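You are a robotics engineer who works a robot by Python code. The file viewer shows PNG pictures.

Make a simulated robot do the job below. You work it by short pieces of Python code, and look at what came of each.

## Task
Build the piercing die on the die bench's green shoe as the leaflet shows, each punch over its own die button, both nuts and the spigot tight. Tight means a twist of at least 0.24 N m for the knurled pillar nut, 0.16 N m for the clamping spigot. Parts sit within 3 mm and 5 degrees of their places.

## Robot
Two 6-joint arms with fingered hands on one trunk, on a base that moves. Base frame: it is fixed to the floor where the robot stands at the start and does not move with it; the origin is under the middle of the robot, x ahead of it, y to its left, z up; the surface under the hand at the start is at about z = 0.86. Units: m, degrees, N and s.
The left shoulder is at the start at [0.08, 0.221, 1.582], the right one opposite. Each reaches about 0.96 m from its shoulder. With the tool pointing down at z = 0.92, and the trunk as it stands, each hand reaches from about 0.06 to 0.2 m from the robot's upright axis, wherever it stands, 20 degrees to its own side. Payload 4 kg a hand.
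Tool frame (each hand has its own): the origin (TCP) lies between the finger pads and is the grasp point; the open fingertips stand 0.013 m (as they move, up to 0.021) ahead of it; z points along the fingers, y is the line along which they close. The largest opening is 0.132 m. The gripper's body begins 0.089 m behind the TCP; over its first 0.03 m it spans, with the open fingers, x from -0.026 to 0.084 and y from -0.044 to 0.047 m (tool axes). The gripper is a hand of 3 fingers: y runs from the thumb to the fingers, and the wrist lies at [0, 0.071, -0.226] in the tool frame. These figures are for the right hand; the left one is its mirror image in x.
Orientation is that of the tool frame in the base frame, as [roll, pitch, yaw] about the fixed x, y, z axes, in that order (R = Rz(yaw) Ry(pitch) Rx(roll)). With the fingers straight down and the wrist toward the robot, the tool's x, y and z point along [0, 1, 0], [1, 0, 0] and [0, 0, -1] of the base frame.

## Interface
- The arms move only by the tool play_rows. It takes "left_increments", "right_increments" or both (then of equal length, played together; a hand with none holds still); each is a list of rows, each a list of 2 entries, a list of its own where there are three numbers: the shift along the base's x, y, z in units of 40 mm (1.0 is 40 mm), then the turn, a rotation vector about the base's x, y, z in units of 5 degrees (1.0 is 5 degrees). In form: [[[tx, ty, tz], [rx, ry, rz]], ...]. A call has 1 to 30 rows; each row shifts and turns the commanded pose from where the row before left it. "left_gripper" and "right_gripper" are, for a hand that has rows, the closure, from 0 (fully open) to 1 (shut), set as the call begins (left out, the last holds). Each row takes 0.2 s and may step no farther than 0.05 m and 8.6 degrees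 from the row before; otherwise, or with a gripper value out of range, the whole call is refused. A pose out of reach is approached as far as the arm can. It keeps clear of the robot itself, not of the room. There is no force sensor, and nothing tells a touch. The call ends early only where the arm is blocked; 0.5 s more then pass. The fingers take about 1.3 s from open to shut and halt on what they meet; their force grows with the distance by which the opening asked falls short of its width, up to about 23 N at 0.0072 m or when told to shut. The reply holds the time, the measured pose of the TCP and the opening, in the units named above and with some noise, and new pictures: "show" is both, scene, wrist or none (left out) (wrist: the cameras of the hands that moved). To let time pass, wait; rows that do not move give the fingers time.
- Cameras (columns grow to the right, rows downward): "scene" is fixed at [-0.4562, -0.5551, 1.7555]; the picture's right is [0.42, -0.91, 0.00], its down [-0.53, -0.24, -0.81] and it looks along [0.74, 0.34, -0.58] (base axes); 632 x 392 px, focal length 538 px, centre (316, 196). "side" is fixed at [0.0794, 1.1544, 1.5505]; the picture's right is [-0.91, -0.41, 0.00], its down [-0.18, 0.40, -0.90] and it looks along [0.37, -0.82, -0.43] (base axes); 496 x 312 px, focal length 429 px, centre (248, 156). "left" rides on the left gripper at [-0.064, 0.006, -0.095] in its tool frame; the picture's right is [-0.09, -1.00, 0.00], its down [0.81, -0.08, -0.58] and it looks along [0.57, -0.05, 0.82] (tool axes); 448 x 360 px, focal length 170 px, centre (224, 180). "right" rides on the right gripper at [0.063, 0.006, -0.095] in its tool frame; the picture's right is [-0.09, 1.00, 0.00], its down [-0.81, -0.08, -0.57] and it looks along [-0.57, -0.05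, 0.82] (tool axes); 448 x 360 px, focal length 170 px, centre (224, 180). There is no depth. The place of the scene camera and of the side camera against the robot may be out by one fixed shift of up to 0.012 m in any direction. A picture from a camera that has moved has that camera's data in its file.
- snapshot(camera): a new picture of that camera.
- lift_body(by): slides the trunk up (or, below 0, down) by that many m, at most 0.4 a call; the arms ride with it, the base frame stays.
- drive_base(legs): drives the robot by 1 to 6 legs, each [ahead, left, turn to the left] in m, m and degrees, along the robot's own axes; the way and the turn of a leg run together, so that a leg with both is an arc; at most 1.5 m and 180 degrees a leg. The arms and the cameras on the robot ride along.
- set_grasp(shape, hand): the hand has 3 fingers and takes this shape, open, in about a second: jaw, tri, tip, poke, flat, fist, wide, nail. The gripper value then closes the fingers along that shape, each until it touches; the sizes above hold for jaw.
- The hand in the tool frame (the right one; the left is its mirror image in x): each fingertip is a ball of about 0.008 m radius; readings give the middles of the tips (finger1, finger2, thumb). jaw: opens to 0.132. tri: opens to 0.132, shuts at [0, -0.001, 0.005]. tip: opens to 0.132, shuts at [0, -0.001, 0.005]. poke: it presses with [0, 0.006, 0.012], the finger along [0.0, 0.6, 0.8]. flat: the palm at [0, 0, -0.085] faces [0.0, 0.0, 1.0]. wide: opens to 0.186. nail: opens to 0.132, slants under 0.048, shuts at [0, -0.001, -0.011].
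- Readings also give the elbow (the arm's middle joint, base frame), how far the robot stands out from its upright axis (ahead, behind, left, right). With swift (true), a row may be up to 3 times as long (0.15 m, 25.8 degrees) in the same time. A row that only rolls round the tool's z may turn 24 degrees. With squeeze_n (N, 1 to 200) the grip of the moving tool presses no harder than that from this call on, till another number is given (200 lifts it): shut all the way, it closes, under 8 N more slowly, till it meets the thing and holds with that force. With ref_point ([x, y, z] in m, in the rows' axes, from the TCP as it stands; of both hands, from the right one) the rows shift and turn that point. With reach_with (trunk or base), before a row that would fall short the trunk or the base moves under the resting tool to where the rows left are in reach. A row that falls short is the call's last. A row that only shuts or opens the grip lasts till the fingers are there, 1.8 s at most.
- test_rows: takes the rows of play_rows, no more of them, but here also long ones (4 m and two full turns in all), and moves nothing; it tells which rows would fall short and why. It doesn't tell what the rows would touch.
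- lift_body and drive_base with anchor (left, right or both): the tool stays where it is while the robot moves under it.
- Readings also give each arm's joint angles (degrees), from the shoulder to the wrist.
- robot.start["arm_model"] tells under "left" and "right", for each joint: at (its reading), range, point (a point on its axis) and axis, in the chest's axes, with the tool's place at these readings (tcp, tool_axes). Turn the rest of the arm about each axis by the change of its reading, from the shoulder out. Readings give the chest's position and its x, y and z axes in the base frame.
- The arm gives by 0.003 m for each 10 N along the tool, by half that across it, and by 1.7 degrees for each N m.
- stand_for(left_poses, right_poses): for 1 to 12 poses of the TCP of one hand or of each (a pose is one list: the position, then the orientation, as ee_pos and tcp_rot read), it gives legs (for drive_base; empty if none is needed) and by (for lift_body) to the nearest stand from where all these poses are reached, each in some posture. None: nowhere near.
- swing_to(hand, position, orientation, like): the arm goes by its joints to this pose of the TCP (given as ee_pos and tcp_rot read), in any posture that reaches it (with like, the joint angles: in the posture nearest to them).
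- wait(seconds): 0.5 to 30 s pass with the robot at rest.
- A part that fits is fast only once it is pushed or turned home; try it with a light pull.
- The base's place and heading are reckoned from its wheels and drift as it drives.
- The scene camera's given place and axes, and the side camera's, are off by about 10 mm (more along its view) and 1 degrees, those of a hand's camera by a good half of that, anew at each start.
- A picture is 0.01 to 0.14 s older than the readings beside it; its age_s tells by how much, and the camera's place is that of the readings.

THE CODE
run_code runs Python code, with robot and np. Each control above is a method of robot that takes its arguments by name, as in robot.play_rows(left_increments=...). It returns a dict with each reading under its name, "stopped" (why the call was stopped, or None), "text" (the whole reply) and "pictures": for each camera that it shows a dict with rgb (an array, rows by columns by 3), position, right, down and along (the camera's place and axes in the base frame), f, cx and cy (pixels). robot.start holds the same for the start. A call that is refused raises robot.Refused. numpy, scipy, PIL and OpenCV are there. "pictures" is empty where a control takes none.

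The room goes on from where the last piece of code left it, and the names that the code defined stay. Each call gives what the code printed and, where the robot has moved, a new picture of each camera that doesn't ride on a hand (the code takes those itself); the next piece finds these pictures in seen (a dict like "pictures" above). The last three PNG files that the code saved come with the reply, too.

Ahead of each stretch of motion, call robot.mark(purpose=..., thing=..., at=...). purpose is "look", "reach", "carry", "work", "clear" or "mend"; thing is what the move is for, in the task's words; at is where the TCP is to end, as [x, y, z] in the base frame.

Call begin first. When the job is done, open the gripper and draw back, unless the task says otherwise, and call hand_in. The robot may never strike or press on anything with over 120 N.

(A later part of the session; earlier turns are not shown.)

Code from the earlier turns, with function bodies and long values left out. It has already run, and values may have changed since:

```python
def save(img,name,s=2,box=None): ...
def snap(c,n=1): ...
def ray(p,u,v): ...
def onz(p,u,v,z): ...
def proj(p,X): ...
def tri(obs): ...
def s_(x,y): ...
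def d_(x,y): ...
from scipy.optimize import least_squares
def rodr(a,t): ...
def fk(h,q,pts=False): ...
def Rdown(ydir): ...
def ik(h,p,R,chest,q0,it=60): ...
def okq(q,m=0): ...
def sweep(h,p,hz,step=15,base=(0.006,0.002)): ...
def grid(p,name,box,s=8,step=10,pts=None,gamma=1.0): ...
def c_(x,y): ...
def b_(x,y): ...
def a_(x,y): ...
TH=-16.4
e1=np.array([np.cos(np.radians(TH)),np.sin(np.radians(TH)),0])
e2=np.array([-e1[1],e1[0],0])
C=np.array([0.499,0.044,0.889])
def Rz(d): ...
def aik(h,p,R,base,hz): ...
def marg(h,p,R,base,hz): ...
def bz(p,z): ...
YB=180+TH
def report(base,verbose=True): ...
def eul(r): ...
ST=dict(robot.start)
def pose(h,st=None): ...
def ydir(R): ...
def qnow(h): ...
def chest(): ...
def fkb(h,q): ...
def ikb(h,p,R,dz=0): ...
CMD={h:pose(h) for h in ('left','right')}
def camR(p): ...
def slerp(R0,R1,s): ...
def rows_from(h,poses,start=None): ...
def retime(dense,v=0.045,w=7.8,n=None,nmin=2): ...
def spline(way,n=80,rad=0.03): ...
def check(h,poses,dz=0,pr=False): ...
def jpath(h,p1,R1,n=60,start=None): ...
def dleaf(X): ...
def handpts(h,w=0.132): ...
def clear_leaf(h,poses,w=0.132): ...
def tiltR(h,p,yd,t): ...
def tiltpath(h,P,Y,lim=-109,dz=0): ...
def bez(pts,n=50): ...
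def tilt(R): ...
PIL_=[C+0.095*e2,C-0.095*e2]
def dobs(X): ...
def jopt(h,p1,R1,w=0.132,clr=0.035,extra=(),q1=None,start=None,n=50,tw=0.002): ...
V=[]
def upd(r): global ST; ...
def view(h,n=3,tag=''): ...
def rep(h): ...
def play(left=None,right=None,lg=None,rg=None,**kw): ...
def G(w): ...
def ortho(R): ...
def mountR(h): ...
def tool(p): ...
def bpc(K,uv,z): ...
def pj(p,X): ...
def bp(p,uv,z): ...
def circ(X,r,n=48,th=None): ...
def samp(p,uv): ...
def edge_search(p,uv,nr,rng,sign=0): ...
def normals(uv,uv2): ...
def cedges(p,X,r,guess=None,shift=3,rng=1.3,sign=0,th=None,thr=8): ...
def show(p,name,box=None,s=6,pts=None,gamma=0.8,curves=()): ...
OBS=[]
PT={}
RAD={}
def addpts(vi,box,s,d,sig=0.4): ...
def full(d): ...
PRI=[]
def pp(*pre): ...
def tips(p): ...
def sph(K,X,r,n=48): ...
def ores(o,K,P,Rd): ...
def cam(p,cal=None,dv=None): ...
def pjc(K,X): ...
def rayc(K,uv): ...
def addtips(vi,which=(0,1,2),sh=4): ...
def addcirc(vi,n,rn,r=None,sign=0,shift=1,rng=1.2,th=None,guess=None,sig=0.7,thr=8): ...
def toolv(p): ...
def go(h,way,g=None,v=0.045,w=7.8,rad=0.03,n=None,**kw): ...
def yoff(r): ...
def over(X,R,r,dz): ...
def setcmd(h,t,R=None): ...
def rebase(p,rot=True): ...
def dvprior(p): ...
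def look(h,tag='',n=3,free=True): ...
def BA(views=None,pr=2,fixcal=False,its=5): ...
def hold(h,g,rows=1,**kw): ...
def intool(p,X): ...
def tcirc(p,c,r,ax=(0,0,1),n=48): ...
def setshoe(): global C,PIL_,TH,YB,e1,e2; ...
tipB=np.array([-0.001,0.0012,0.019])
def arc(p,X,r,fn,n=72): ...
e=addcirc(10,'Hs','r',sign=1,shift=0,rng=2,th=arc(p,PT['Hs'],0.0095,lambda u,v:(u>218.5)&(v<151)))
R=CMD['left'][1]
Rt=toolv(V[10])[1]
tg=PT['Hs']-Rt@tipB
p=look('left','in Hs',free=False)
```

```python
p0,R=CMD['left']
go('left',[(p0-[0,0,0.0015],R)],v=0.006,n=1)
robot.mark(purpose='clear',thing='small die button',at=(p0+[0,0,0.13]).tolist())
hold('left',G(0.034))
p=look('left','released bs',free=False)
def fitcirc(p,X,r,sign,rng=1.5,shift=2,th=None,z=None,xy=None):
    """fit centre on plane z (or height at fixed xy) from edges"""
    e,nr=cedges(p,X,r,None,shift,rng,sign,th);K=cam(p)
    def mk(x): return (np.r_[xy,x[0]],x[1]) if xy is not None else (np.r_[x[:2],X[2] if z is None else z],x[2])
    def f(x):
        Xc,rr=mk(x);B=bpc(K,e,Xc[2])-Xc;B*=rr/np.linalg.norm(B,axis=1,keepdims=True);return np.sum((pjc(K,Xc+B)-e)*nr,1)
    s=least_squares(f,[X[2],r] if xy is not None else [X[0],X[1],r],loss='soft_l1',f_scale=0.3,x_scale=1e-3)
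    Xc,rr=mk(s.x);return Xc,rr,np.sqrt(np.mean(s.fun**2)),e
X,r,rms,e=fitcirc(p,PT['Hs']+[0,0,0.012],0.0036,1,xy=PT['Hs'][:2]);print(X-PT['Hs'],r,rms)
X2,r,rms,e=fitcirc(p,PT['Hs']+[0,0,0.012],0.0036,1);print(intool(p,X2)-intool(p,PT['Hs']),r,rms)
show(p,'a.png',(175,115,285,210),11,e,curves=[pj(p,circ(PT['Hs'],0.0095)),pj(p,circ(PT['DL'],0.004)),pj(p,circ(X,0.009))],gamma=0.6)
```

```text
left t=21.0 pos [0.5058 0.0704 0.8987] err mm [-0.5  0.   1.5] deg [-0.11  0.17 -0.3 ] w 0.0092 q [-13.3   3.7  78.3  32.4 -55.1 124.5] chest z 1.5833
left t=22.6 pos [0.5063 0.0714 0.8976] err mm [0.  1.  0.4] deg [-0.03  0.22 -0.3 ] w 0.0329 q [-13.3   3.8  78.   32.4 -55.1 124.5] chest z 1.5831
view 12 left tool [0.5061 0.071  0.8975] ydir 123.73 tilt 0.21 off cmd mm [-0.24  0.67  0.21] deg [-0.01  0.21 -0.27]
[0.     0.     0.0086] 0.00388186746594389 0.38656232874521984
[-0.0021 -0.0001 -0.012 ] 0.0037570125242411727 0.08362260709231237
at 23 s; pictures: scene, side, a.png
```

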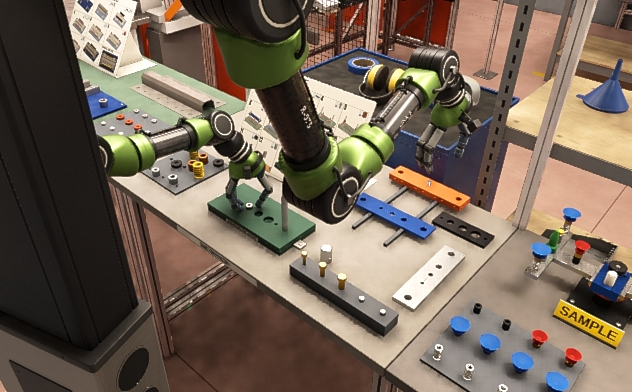

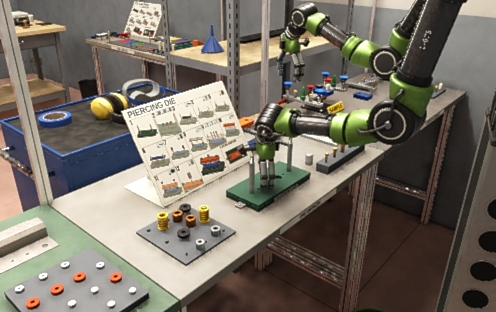

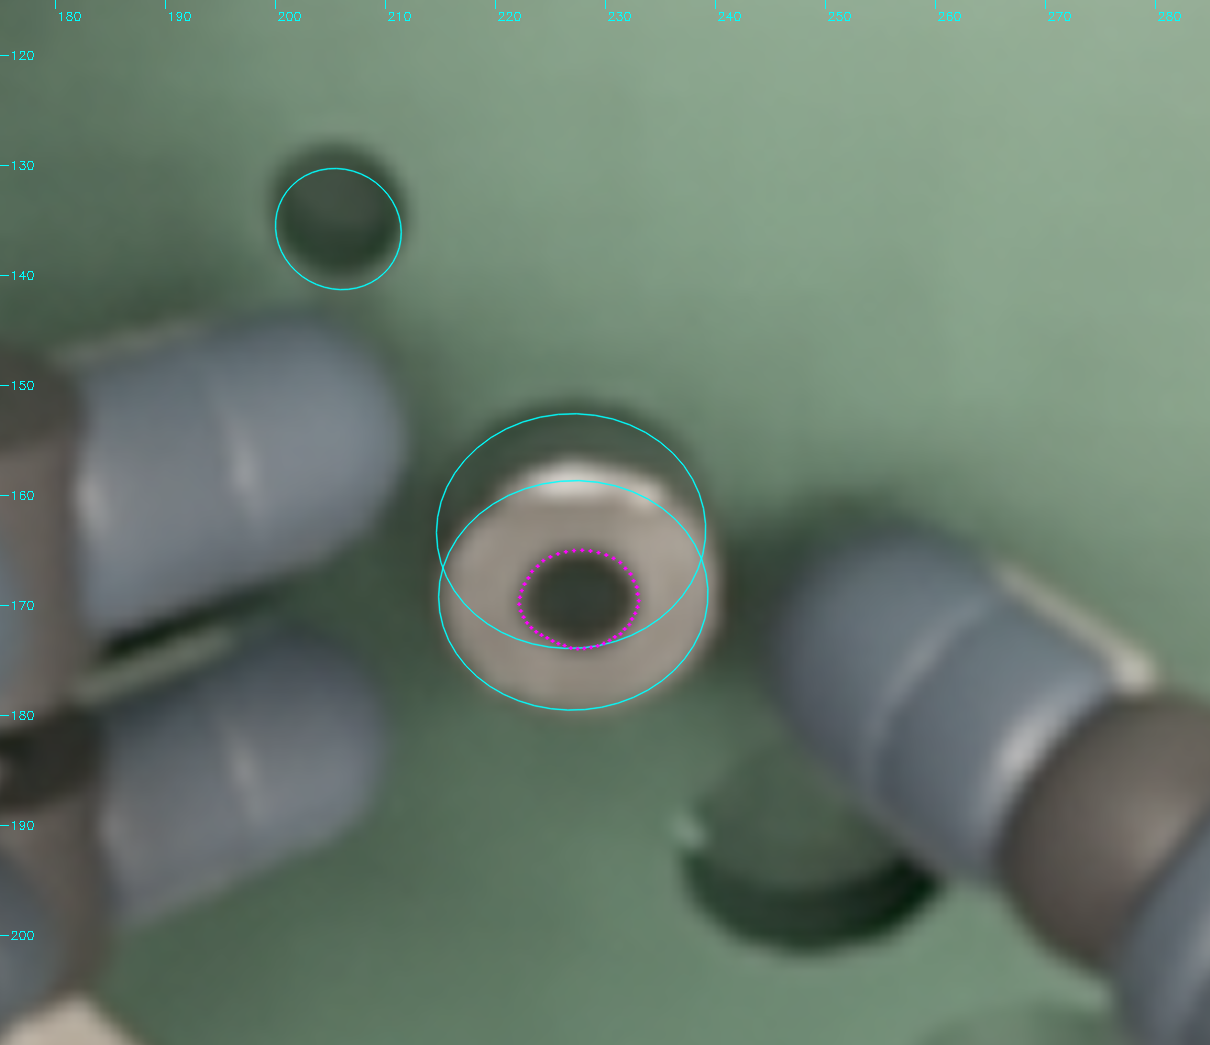

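```python
addcirc(12,'DL','r',sign=1,shift=2.5,rng=1.5)
BA(pr=1);X,r,rms,e=fitcirc(V[12],PT['Hs']+[0,0,0.010],0.0036,1,xy=PT['Hs'][:2]);print(X-PT['Hs'])
robot.mark(purpose='reach',thing='medium die button',at=PT['bm'].tolist())
p0,R0=CMD['left'];R=Rdown(152);tg=over(PT['bm'],R,0.011,0.03)
go('left',[(bz(p0,1.055),R0),(bz(tg,1.02),R),(tg,R)],G(0.04),rad=0.04)
p=look('left','over bm')
E=[addcirc(p['i'],n,k,sign=s,shift=3,rng=1.5) for n in('bm','bl') for k,s in(('o',-1),('i',1))]
BA(pr=1);pp('bm','bl ');print(intool(p,PT['bm']))
show(p,'a.png',(160,110,320,260),7,np.concatenate(E))
```

```text
left dt(tool) mm [-2.42  3.92 -6.61] +- [0.26 0.45 0.68] rot [ 0.12  0.28 -0.08] f,k [-0.0001 -0.0004]
right dt(tool) mm [ 0.27  0.94 -5.28] +- [0.28 0.54 0.7 ] rot [ 0.01 -0.37 -0.31] f,k [0.0002 0.001 ]
 v 12 left rms 0.12 dv [-0.49 -0.12  0.22] [-0.02  0.02 -0.03] true-raw [-1.11 -0.88  2.45]
[0.     0.     0.0107]
left t=26.8 pos [0.5462 0.406  0.9202] err mm [1.3 1.2 2.4] deg [-0.26  0.36 -0.2 ] w 0.0403 q [ 28.6  13.2  69.6  36.9 -63.8 112.1] chest z 1.5839
view 13 left tool [0.546  0.4055 0.919 ] ydir 151.80 tilt 0.39 off cmd mm [1.07 0.71 1.17] deg [-0.21  0.32 -0.2 ]
left dt(tool) mm [-2.42  3.94 -6.6 ] +- [0.26 0.45 0.67] rot [ 0.13  0.29 -0.09] f,k [-0.     -0.0005]
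right dt(tool) mm [ 0.27  0.94 -5.27] +- [0.28 0.54 0.7 ] rot [ 0.02 -0.37 -0.3 ] f,k [0.0001 0.001 ]
 v 13 left rms 0.22 dv [-0.57  0.9   0.63] [-0.02  0.05 -0.01] true-raw [0.18 0.16 2.64]
bm       [0.5438 0.4054 0.8881] +- [0.4 0.4 1. ] bench [0.4035 0.5452] {'bm:i': np.float64(10.1), 'bm:o': np.float64(21.5)}
[0.0011 0.0009 0.0302]
at 27 s; pictures: scene, side, a.png
```

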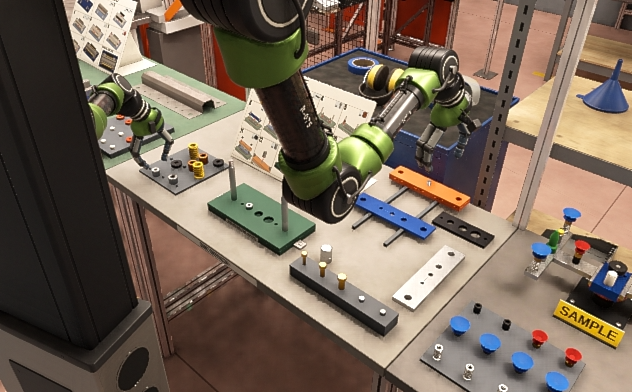

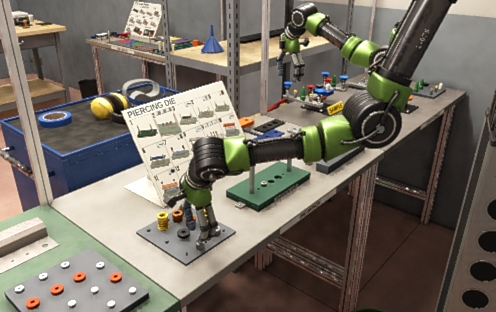

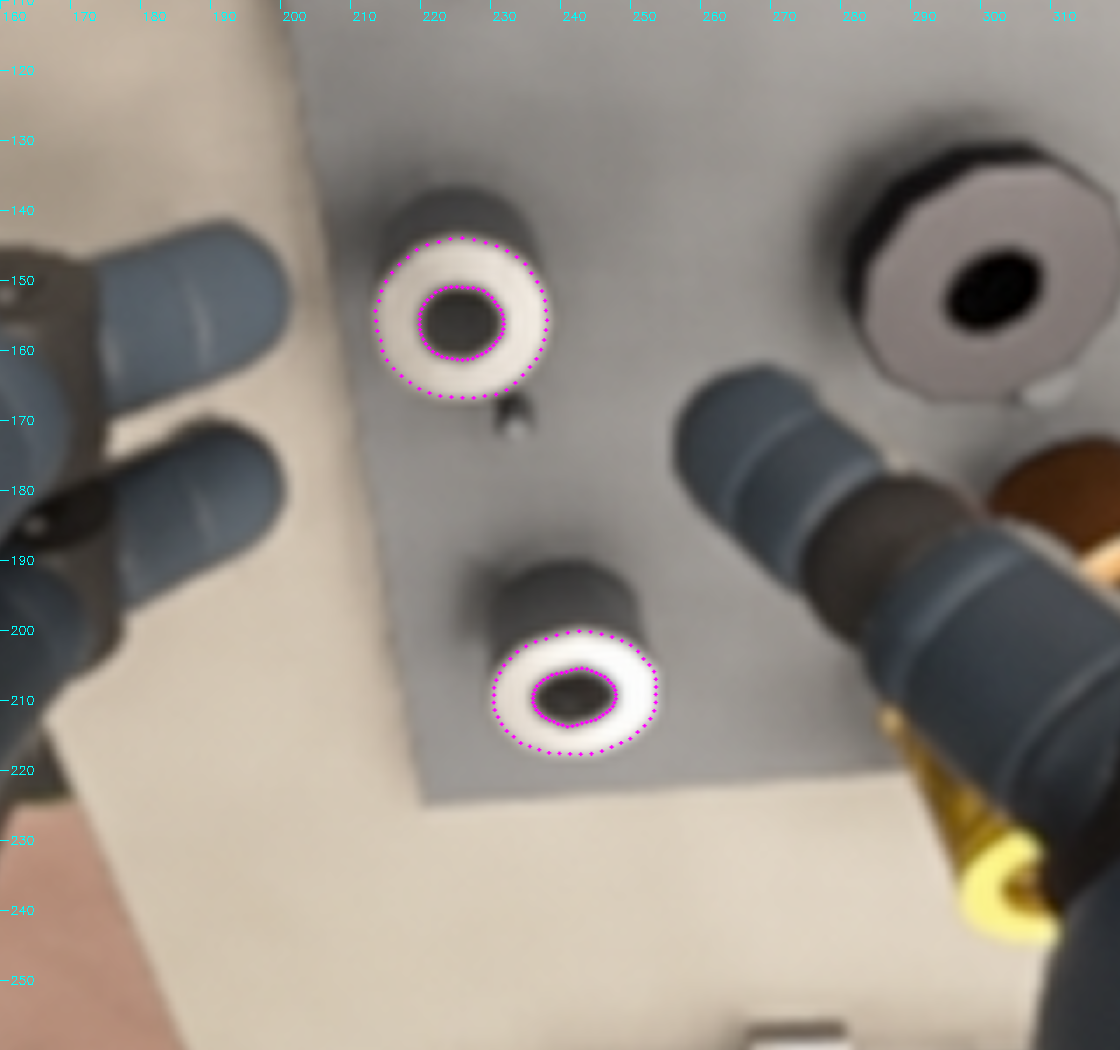

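```python
def aim(p,X,c):
    """CMD position that brings tool point c onto world point X (orientation kept)"""
    rebase(p,rot=False);return np.asarray(X)-toolv(p)[1]@np.asarray(c,float)
R=CMD['left'][1];tg=aim(p,PT['bm'],[0,0.0016,0.0005])
go('left',[(tg+[0,0,0.016],R),(tg,R)],v=0.015,rad=0.008)
hold('left',1.0,squeeze_n=10);print(ST['left_fingertips'])
p=look('left','grip bm',free=True)
E=[addcirc(p['i'],'bl',k,sign=s,shift=3,rng=1.5) for k,s in(('o',-1),('i',1))]
BA(pr=1)
X,r,rms,e=fitcirc(p,PT['bm'],0.005,1);c=intool(p,X);print(c,r,rms,'moved',X-PT['bm'])
show(p,'a.png',(180,130,280,230),10,e,curves=[tcirc(p,c,0.011),tcirc(p,c+[0,0,0.018],0.011)],gamma=0.6)
```

```text
left t=28.0 pos [0.5447 0.4045 0.8888] err mm [-0.5 -0.1  0.2] deg [-0.26  0.36 -0.2 ] w 0.0403 q [ 28.4  14.5  62.7  38.7 -59.3 108.4] chest z 1.5839
left t=29.6 pos [0.5433 0.4028 0.8885] err mm [-1.9 -1.8 -0.1] deg [-0.26  0.36 -0.2 ] w 0.0148 q [ 28.4  14.5  62.7  38.7 -59.2 108.3] chest z 1.5839
[[-0.0117, 0.015, 0.0048], [0.012, 0.014, 0.005], [-0.0004, -0.0155, 0.0027]]
view 14 left tool [0.544  0.4028 0.8885] ydir 151.75 tilt 0.40 off cmd mm [-1.14 -1.78 -0.05] deg [-0.21  0.34 -0.25]
left dt(tool) mm [-2.46  3.98 -6.71] +- [0.25 0.45 0.67] rot [ 0.14  0.3  -0.1 ] f,k [-0.     -0.0006]
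right dt(tool) mm [ 0.3   0.94 -5.34] +- [0.28 0.54 0.7 ] rot [ 0.03 -0.37 -0.31] f,k [0.0002 0.001 ]
 v 14 left rms 0.33 dv [-0.04  0.9   0.14] [-0.06  0.04  0.03] true-raw [-0.31 -0.61  2.72]
[-0.001   0.0023  0.0007] 0.005393082866197527 0.08200488724823841 moved [-0.0005  0.0006  0.    ]
at 30 s; pictures: scene, side, a.png
```

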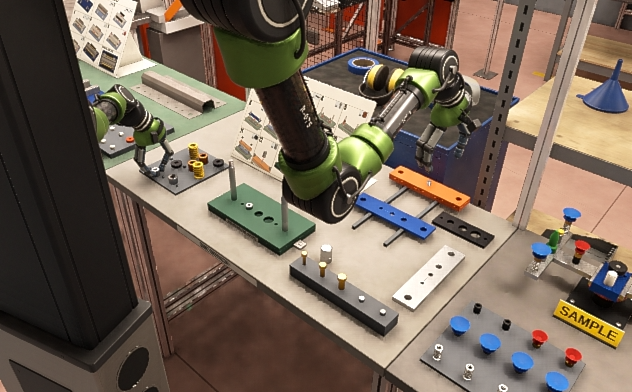

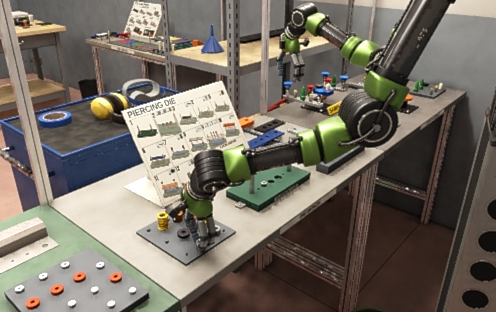

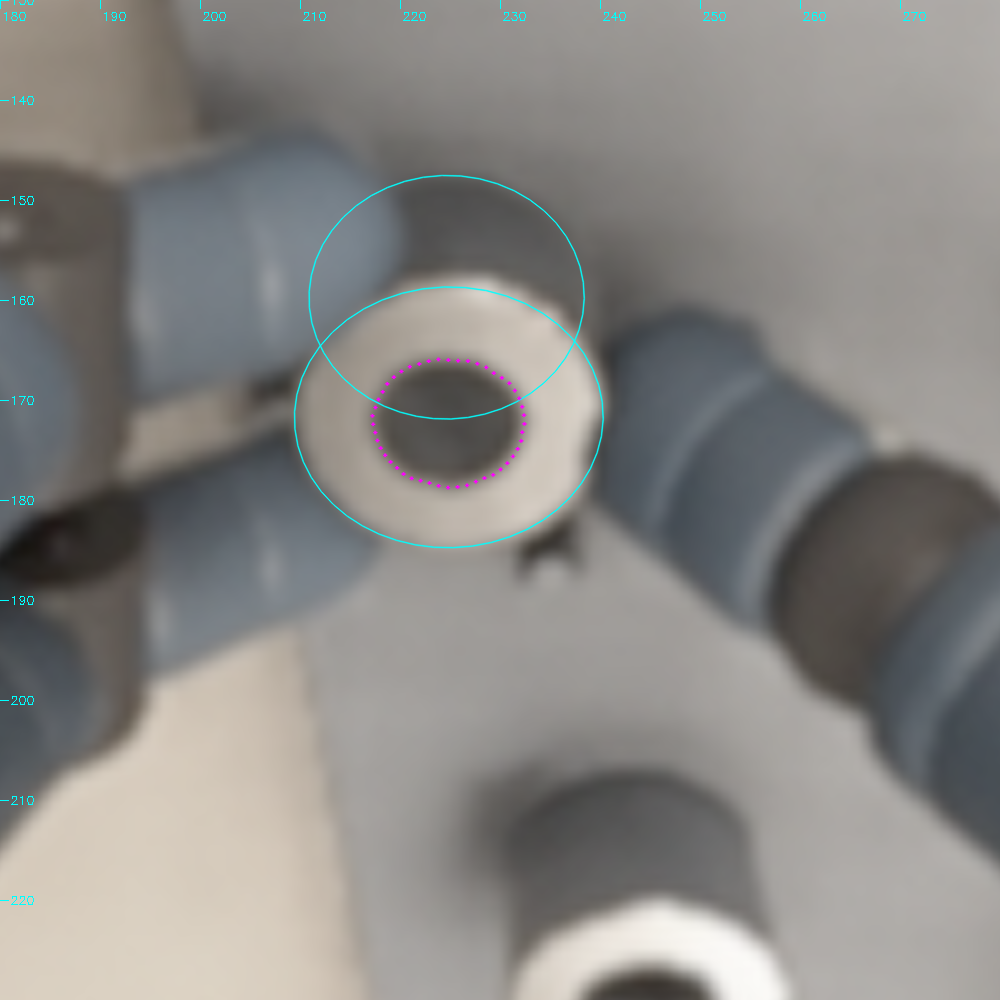

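```python
cB=c.copy()
robot.mark(purpose='carry',thing='medium die button',at=(PT['Hm']+[0,0,0.014]).tolist())
p0,R0=CMD['left'];R=Rdown(141);tg=PT['Hm']+[0,0,0.018]-R@(cB+[0,0,0.018])
go('left',[(p0+[0,0,0.018],R0)],v=0.012,n=2)
go('left',[(p0+[-0.005,-0.02,0.16],R0),(bz(tg,1.06),R),(tg,R)],rad=0.045)
print(ST['left_fingertips'])
p=look('left','over Hm')
show(p,'a.png');show(p,'b.png',(185,90,275,200),11,curves=[pj(p,circ(PT['Hm'],0.0113)),pj(p,circ(PT['DL'],0.004)),tcirc(p,cB+[0,0,0.018],0.011),tcirc(p,cB,0.0054)],gamma=0.6)
```

```text
left t=30.6 pos [0.5438 0.4031 0.9063] err mm [-1.4 -1.5 -0.3] deg [-0.26  0.36 -0.2 ] w 0.0148 q [ 28.3  13.4  67.2  37.5 -61.9 110.8] chest z 1.5839
left t=35.0 pos [0.4981 0.0333 0.9221] err mm [ 0.6 -2.3  1.5] deg [-0.14 -0.01  0.1 ] w 0.015 q [-21.4   1.5  84.7  15.2 -48.3 156.2] chest z 1.5822
[[-0.0117, 0.015, 0.0048], [0.012, 0.014, 0.005], [-0.0004, -0.0155, 0.0027]]
view 15 left tool [0.4981 0.0342 0.9208] ydir 141.17 tilt 0.16 off cmd mm [ 0.57 -1.4   0.17] deg [-0.16 -0.01  0.17]
at 35 s; pictures: scene, side, a.png, b.png
```

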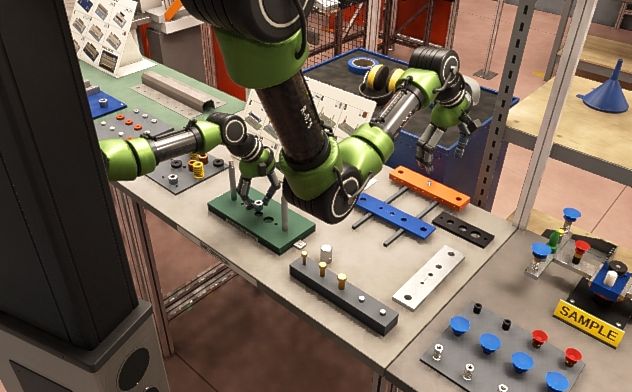

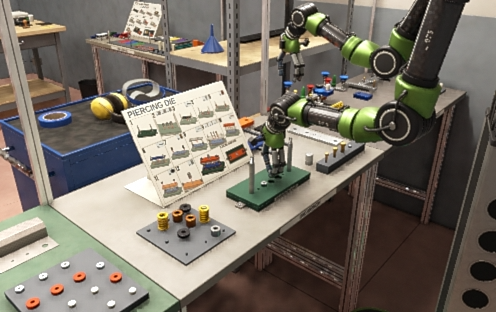

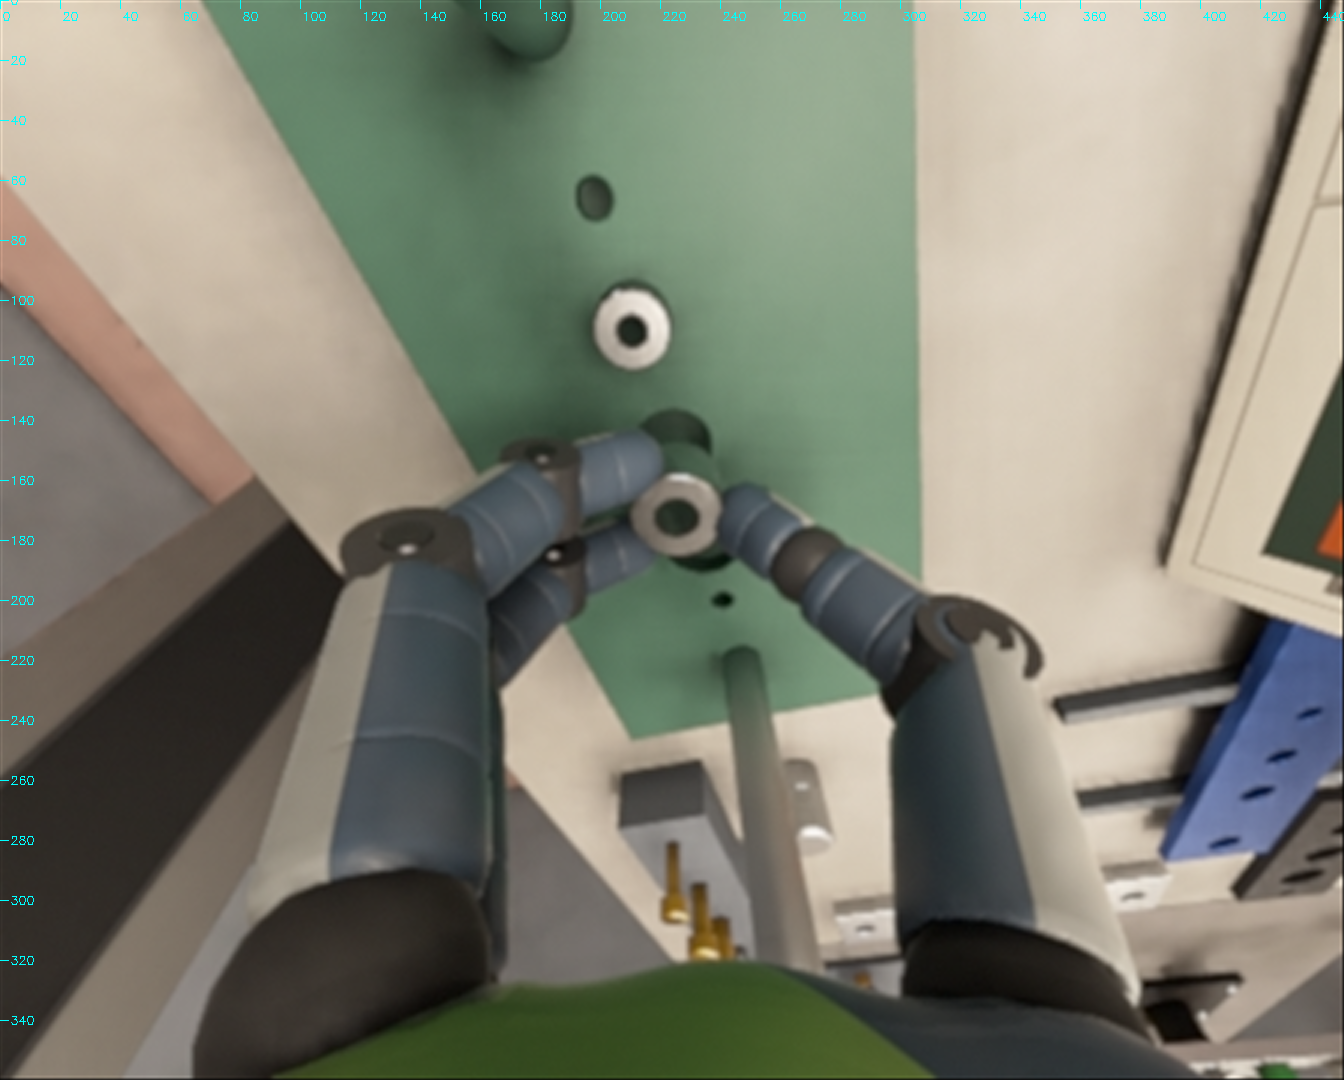

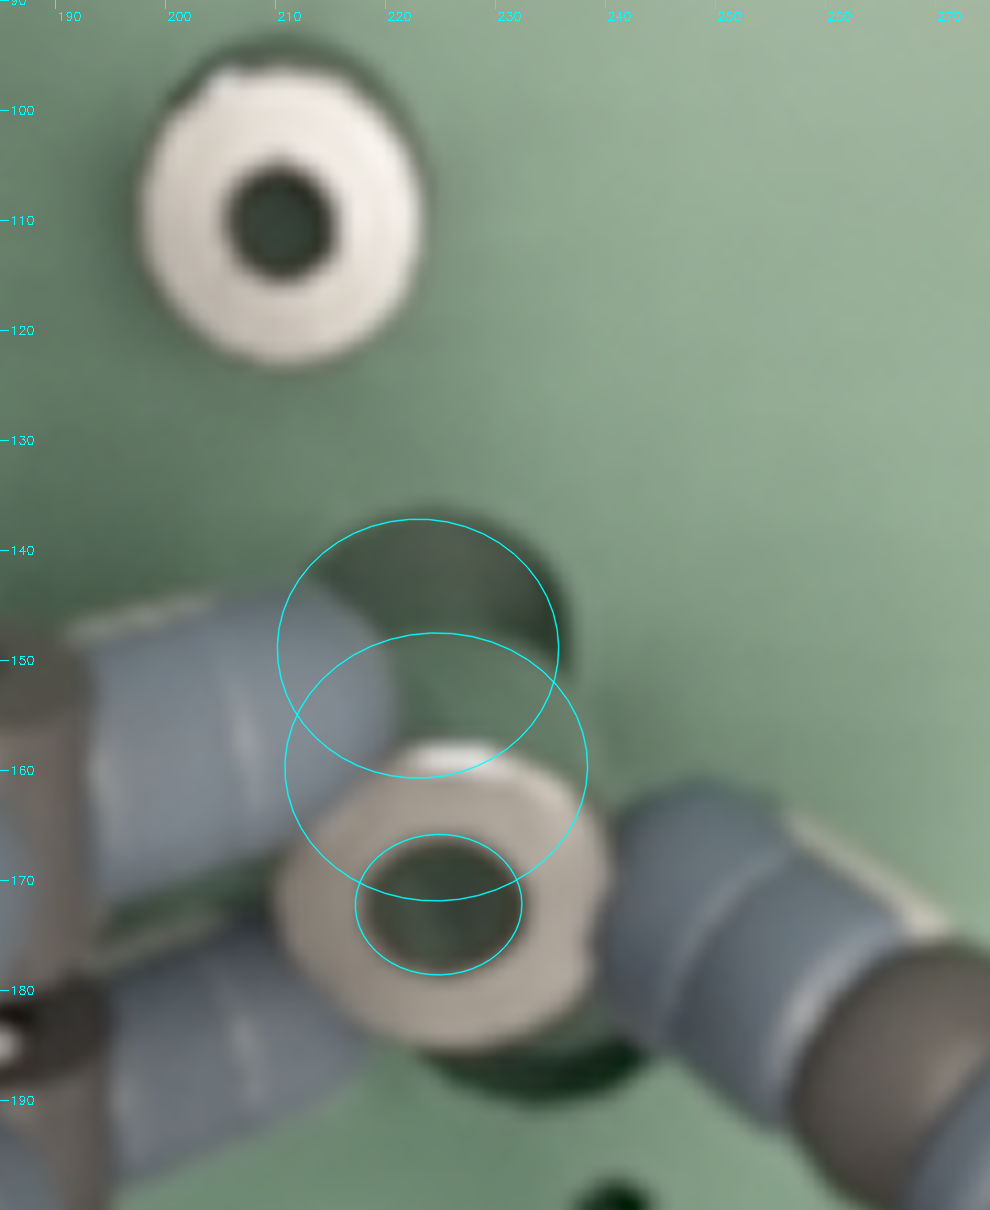

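```python
def fittool(p,c,r,fn,sign=0,rng=1.5,thr=4,fitr=False):
    """fit x,y of a circle held in the tool at height c[2]"""
    t,R=toolv(p);th=np.linspace(0,2*np.pi,72,endpoint=False)
    P=lambda c,r,th:pj(p,t+circ(c,r,th=th)@R.T)
    uv=P(c,r,th);m=fn(uv[:,0],uv[:,1]);th=th[m];uv=uv[m];nr=normals(uv,P(c,r,th+1e-3));nr*=np.sign(np.sum((uv-pj(p,t+R@c))*nr,1))[:,None]
    e,mm,ok=edge_search(p,uv,nr,rng,sign);ok&=mm>thr;e,nr,th=e[ok],nr[ok],th[ok]
    f=lambda x:np.r_[np.sum((P(np.r_[x[:2],c[2]],x[2] if fitr else r,th)-e)*nr,1),(x[:2]-c[:2])/0.003,(x[2]-r)/0.002]
    s=least_squares(f,np.r_[c[:2],r],loss='soft_l1',f_scale=0.3,x_scale=1e-3)
    print('held',np.round(s.x*1e3,2),'n',len(e),'rms %.2f'%np.sqrt(np.mean(s.fun[:-3]**2)))
    return np.r_[s.x[:2],c[2]],e
i=p['i']
addpts(i,(0,0),3,dict(shNR=(631,740)),0.6)
E=[addcirc(i,n,'r',sign=1,shift=2.5,rng=1.5) for n in('DL','DR')]
E.append(addcirc(i,'Hm','r',sign=1,shift=0,rng=2.2,th=arc(p,PT['Hm'],0.0113,lambda u,v:(u>215)&(v<149))))
PT['Bs']=PT['Hs']+[0,0,0.0105];RAD['Bs:i']=0.0037;E.append(addcirc(i,'Bs','i',sign=1,shift=2.5));addcirc(12,'Bs','i',sign=1,shift=2)
BA(pr=1);pp('Bs','Hs')
b,e=fittool(p,cB+[0,-0.0005,0.018],0.011,lambda u,v:(u>223)&(v<158),rng=1.5);E.append(e)
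print('pocket in tool',intool(p,PT['Hm']))
show(p,'b.png',(200,125,250,185),18,np.concatenate(E),curves=[pj(p,circ(PT['Hm'],0.0113)),tcirc(p,b,0.011)],gamma=0.6)
```

```text
left dt(tool) mm [-2.47  4.04 -6.71] +- [0.25 0.45 0.67] rot [ 0.14  0.32 -0.11] f,k [-0.     -0.0005]
right dt(tool) mm [ 0.28  0.93 -5.33] +- [0.27 0.53 0.69] rot [ 0.04 -0.37 -0.28] f,k [0.0002 0.0011]
 v 15 left rms 0.14 dv [-1.2  -0.78  1.18] [ 0.02  0.02 -0.07] true-raw [-0.44 -1.26  2.75]
Bs       [0.5072 0.0721 0.8945] +- [0.4 0.4 1.1] bench [0.4648 0.2155] {'Bs:i': np.float64(7.6)}
Hs       [0.5071 0.0724 0.8841] +- [0.4 0.4 0.9] bench [0.4646 0.2158] {'Hs:r': np.float64(18.5)}
held [-1.16  1.18 11.  ] n 15 rms 0.19
pocket in tool [-0.0029  0.0026  0.0366]
at 35 s; pictures: b.png
```

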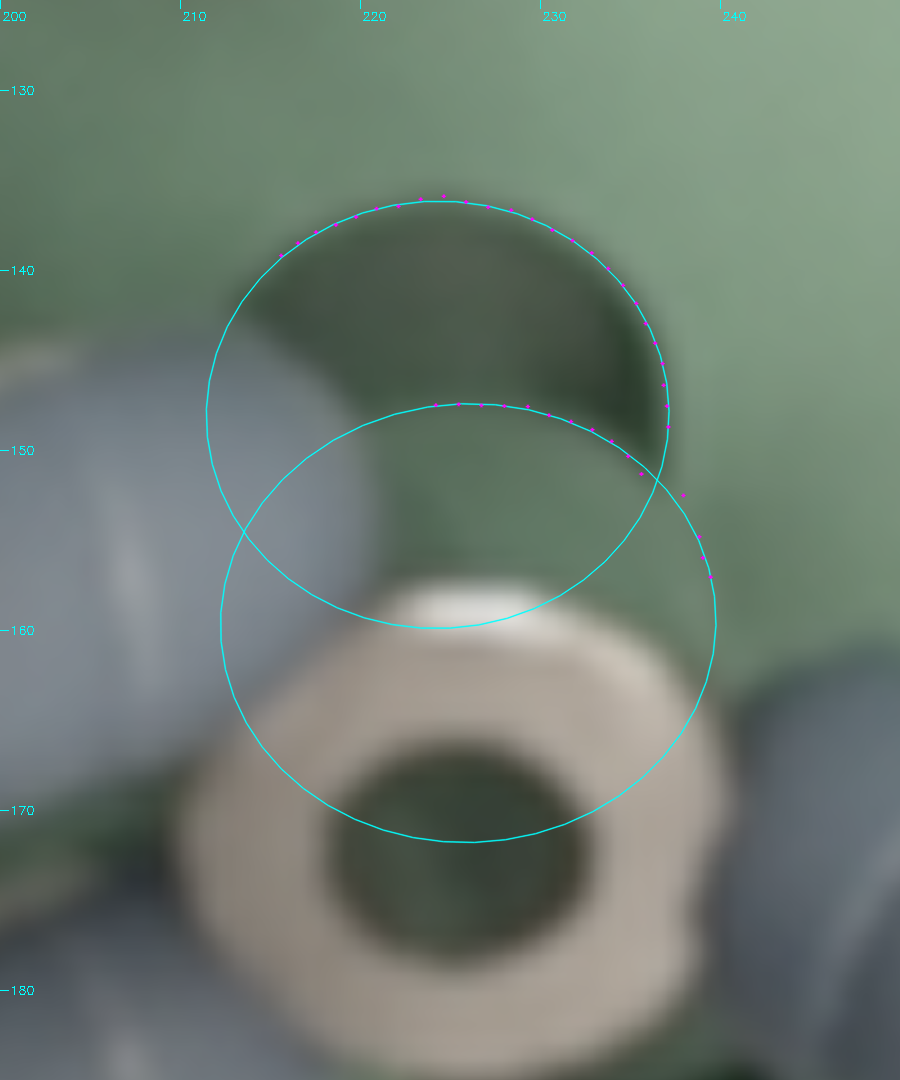

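```python
R=CMD['left'][1];tg=aim(p,PT['Hm'],b)
go('left',[(tg+[0,0,0.008],R),(tg-[0,0,0.0038],R)],v=0.006,rad=0.003)
print(ST['left_fingertips'])
p=look('left','in Hm',free=False);i=p['i']
for n in('DL','DR'):addcirc(i,n,'r',sign=1,shift=2.5,rng=1.5)
addcirc(i,'Bs','i',sign=1,shift=2.5);BA(pr=1)
print('pocket in tool',intool(p,PT['Hm']),'foot',b)
show(p,'a.png',(185,115,275,200),11,curves=[pj(p,circ(PT['Hm'],0.0113)),tcirc(p,cB,0.0054)],gamma=0.6)
```

```text
left t=36.6 pos [0.4966 0.0369 0.9009] err mm [-0.3  0.6  1.9] deg [-0.14 -0.01  0.1 ] w 0.015 q [-21.1   2.1  80.3  16.3 -44.8 154.5] chest z 1.5822
[[-0.0117, 0.015, 0.0048], [0.012, 0.014, 0.005], [-0.0004, -0.0155, 0.0027]]
view 16 left tool [0.4972 0.0368 0.9006] ydir 141.18 tilt 0.15 off cmd mm [0.29 0.5  1.57] deg [-0.15 -0.02  0.18]
left dt(tool) mm [-2.46  4.05 -6.66] +- [0.25 0.45 0.66] rot [ 0.13  0.33 -0.12] f,k [-0.0001 -0.0005]
right dt(tool) mm [ 0.24  0.92 -5.36] +- [0.27 0.53 0.69] rot [ 0.06 -0.37 -0.29] f,k [0.0001 0.001 ]
 v 16 left rms 0.14 dv [-0.63 -0.28 -0.77] [ 0.01 -0.01 -0.09] true-raw [-0.1  -1.19  3.25]
pocket in tool [-0.001   0.0014  0.0151] foot [-0.0012  0.0012  0.0187]
at 37 s; pictures: scene, side, a.png
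```

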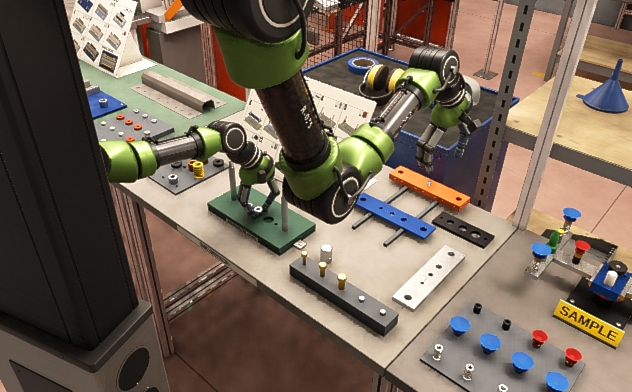

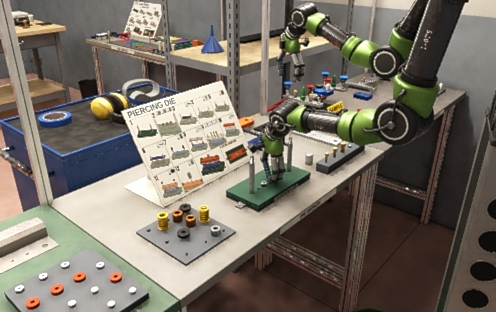

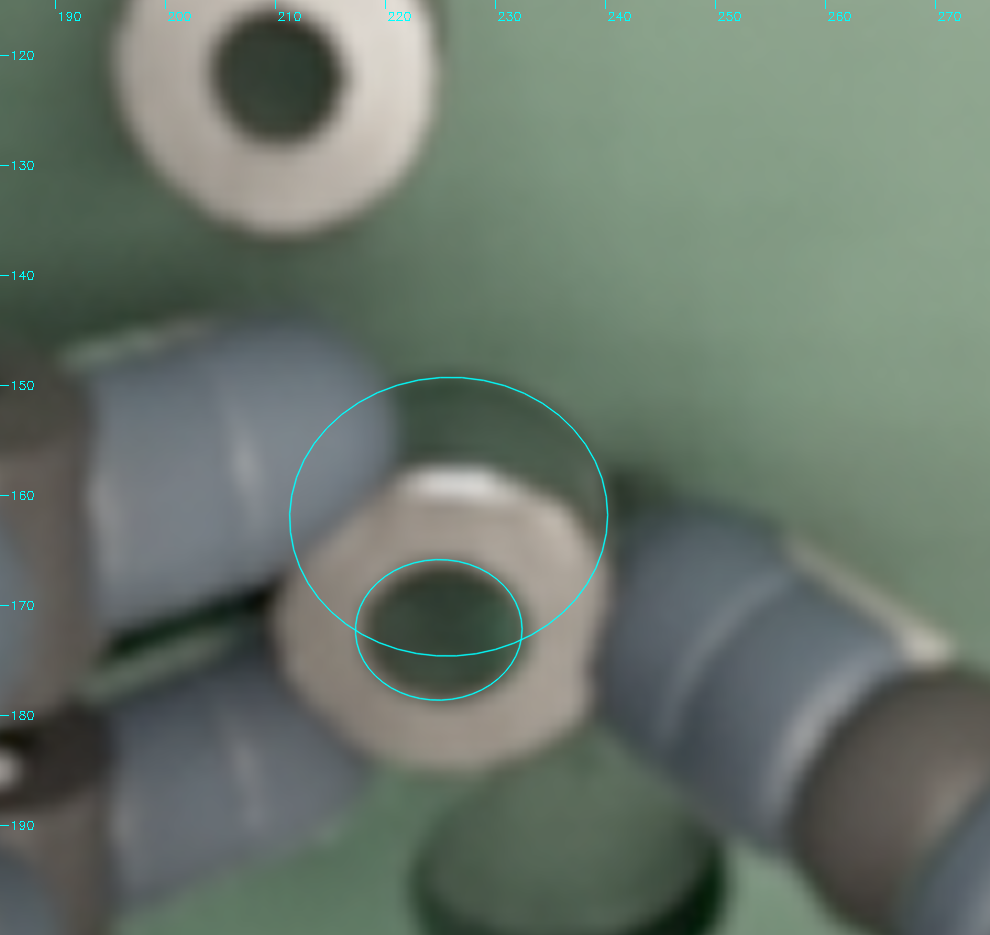

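```python
robot.mark(purpose='clear',thing='medium die button',at=bz(CMD['left'][0],1.05))
hold('left',G(0.036))
p=look('left','released bm',free=False);i=p['i']
for n in('DL','DR'):addcirc(i,n,'r',sign=1,shift=2.5,rng=1.5)
addcirc(i,'Bs','i',sign=1,shift=2.5)
PT['Bm']=PT['Hm']+[0,0,0.0105];RAD['Bm:i']=0.0054;addcirc(i,'Bm','i',sign=1,shift=3)
PRI.append((['Bm','Hm'],lambda a,b:(a-b)[:2]/0.0004));PRI.append((['Bs','Hs'],lambda a,b:(a-b)[:2]/0.0004))
BA(pr=1);print(PT['Bm']-PT['Hm'],PT['Bs']-PT['Hs'])
show(p,'a.png',(175,95,285,210),9,curves=[pj(p,circ(PT['Hm'],0.0113)),pj(p,circ(PT['Bm'],0.011))],gamma=0.6)
if (PT['Bm']-PT['Hm'])[2]<0.012:
    robot.mark(purpose='reach',thing='large die button',at=PT['bl'].tolist())
    p0,R0=CMD['left'];R=Rdown(152);tg=over(PT['bl'],R,0.013,0.03)
    go('left',[(bz(p0,1.06),R0),(bz(tg,1.04),R),(tg,R)],G(0.042),rad=0.04)
    p=look('left','over bl');i=p['i']
    E=[addcirc(i,'bl',k,sign=s,shift=3,rng=1.5) for k,s in(('o',-1),('i',1))]
    BA(pr=1);print(intool(p,PT['bl']))
    show(p,'b.png',pts=np.concatenate(E))
```

```text
left t=37.8 pos [0.4965 0.0368 0.9009] err mm [-0.4  0.5  1.9] deg [-0.14 -0.01  0.1 ] w 0.0368 q [-21.1   2.1  80.3  16.3 -44.8 154.5] chest z 1.5822
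view 17 left tool [0.4971 0.0368 0.9006] ydir 141.19 tilt 0.15 off cmd mm [0.19 0.45 1.57] deg [-0.15 -0.02  0.19]
left dt(tool) mm [-2.46  4.07 -6.63] +- [0.24 0.44 0.66] rot [ 0.12  0.34 -0.12] f,k [-0.0002 -0.0004]
right dt(tool) mm [ 0.22  0.9  -5.37] +- [0.27 0.53 0.69] rot [ 0.08 -0.36 -0.29] f,k [0.0001 0.001 ]
 v 17 left rms 0.12 dv [-0.66 -0.27 -0.61] [ 0.01 -0.   -0.1 ] true-raw [-0.24 -1.2   3.44]
[-0.0001  0.      0.0096] [ 0.0002 -0.0002  0.0105]
left t=41.4 pos [0.5365 0.3393 0.9204] err mm [-0.1  1.4  2.5] deg [ 0.27  0.08 -0.3 ] w 0.0431 q [ 21.1   6.9  77.9  33.8 -60.9 120.1] chest z 1.5822
view 18 left tool [0.5369 0.3396 0.9194] ydir 151.73 tilt 0.22 off cmd mm [0.3  1.79 1.49] deg [ 0.2   0.1  -0.27]
left dt(tool) mm [-2.46  4.1  -6.58] +- [0.24 0.44 0.66] rot [ 0.11  0.35 -0.13] f,k [-0.0002 -0.0004]
right dt(tool) mm [ 0.2   0.9  -5.37] +- [0.27 0.53 0.69] rot [ 0.09 -0.36 -0.29] f,k [0.0001 0.001 ]
 v 18 left rms 0.27 dv [-0.81 -0.54  0.4 ] [ 0.08 -0.01 -0.03] true-raw [-0.52  0.22  3.68]
[0.0014 0.0003 0.0309]
at 41 s; pictures: scene, side, a.png, b.png
```

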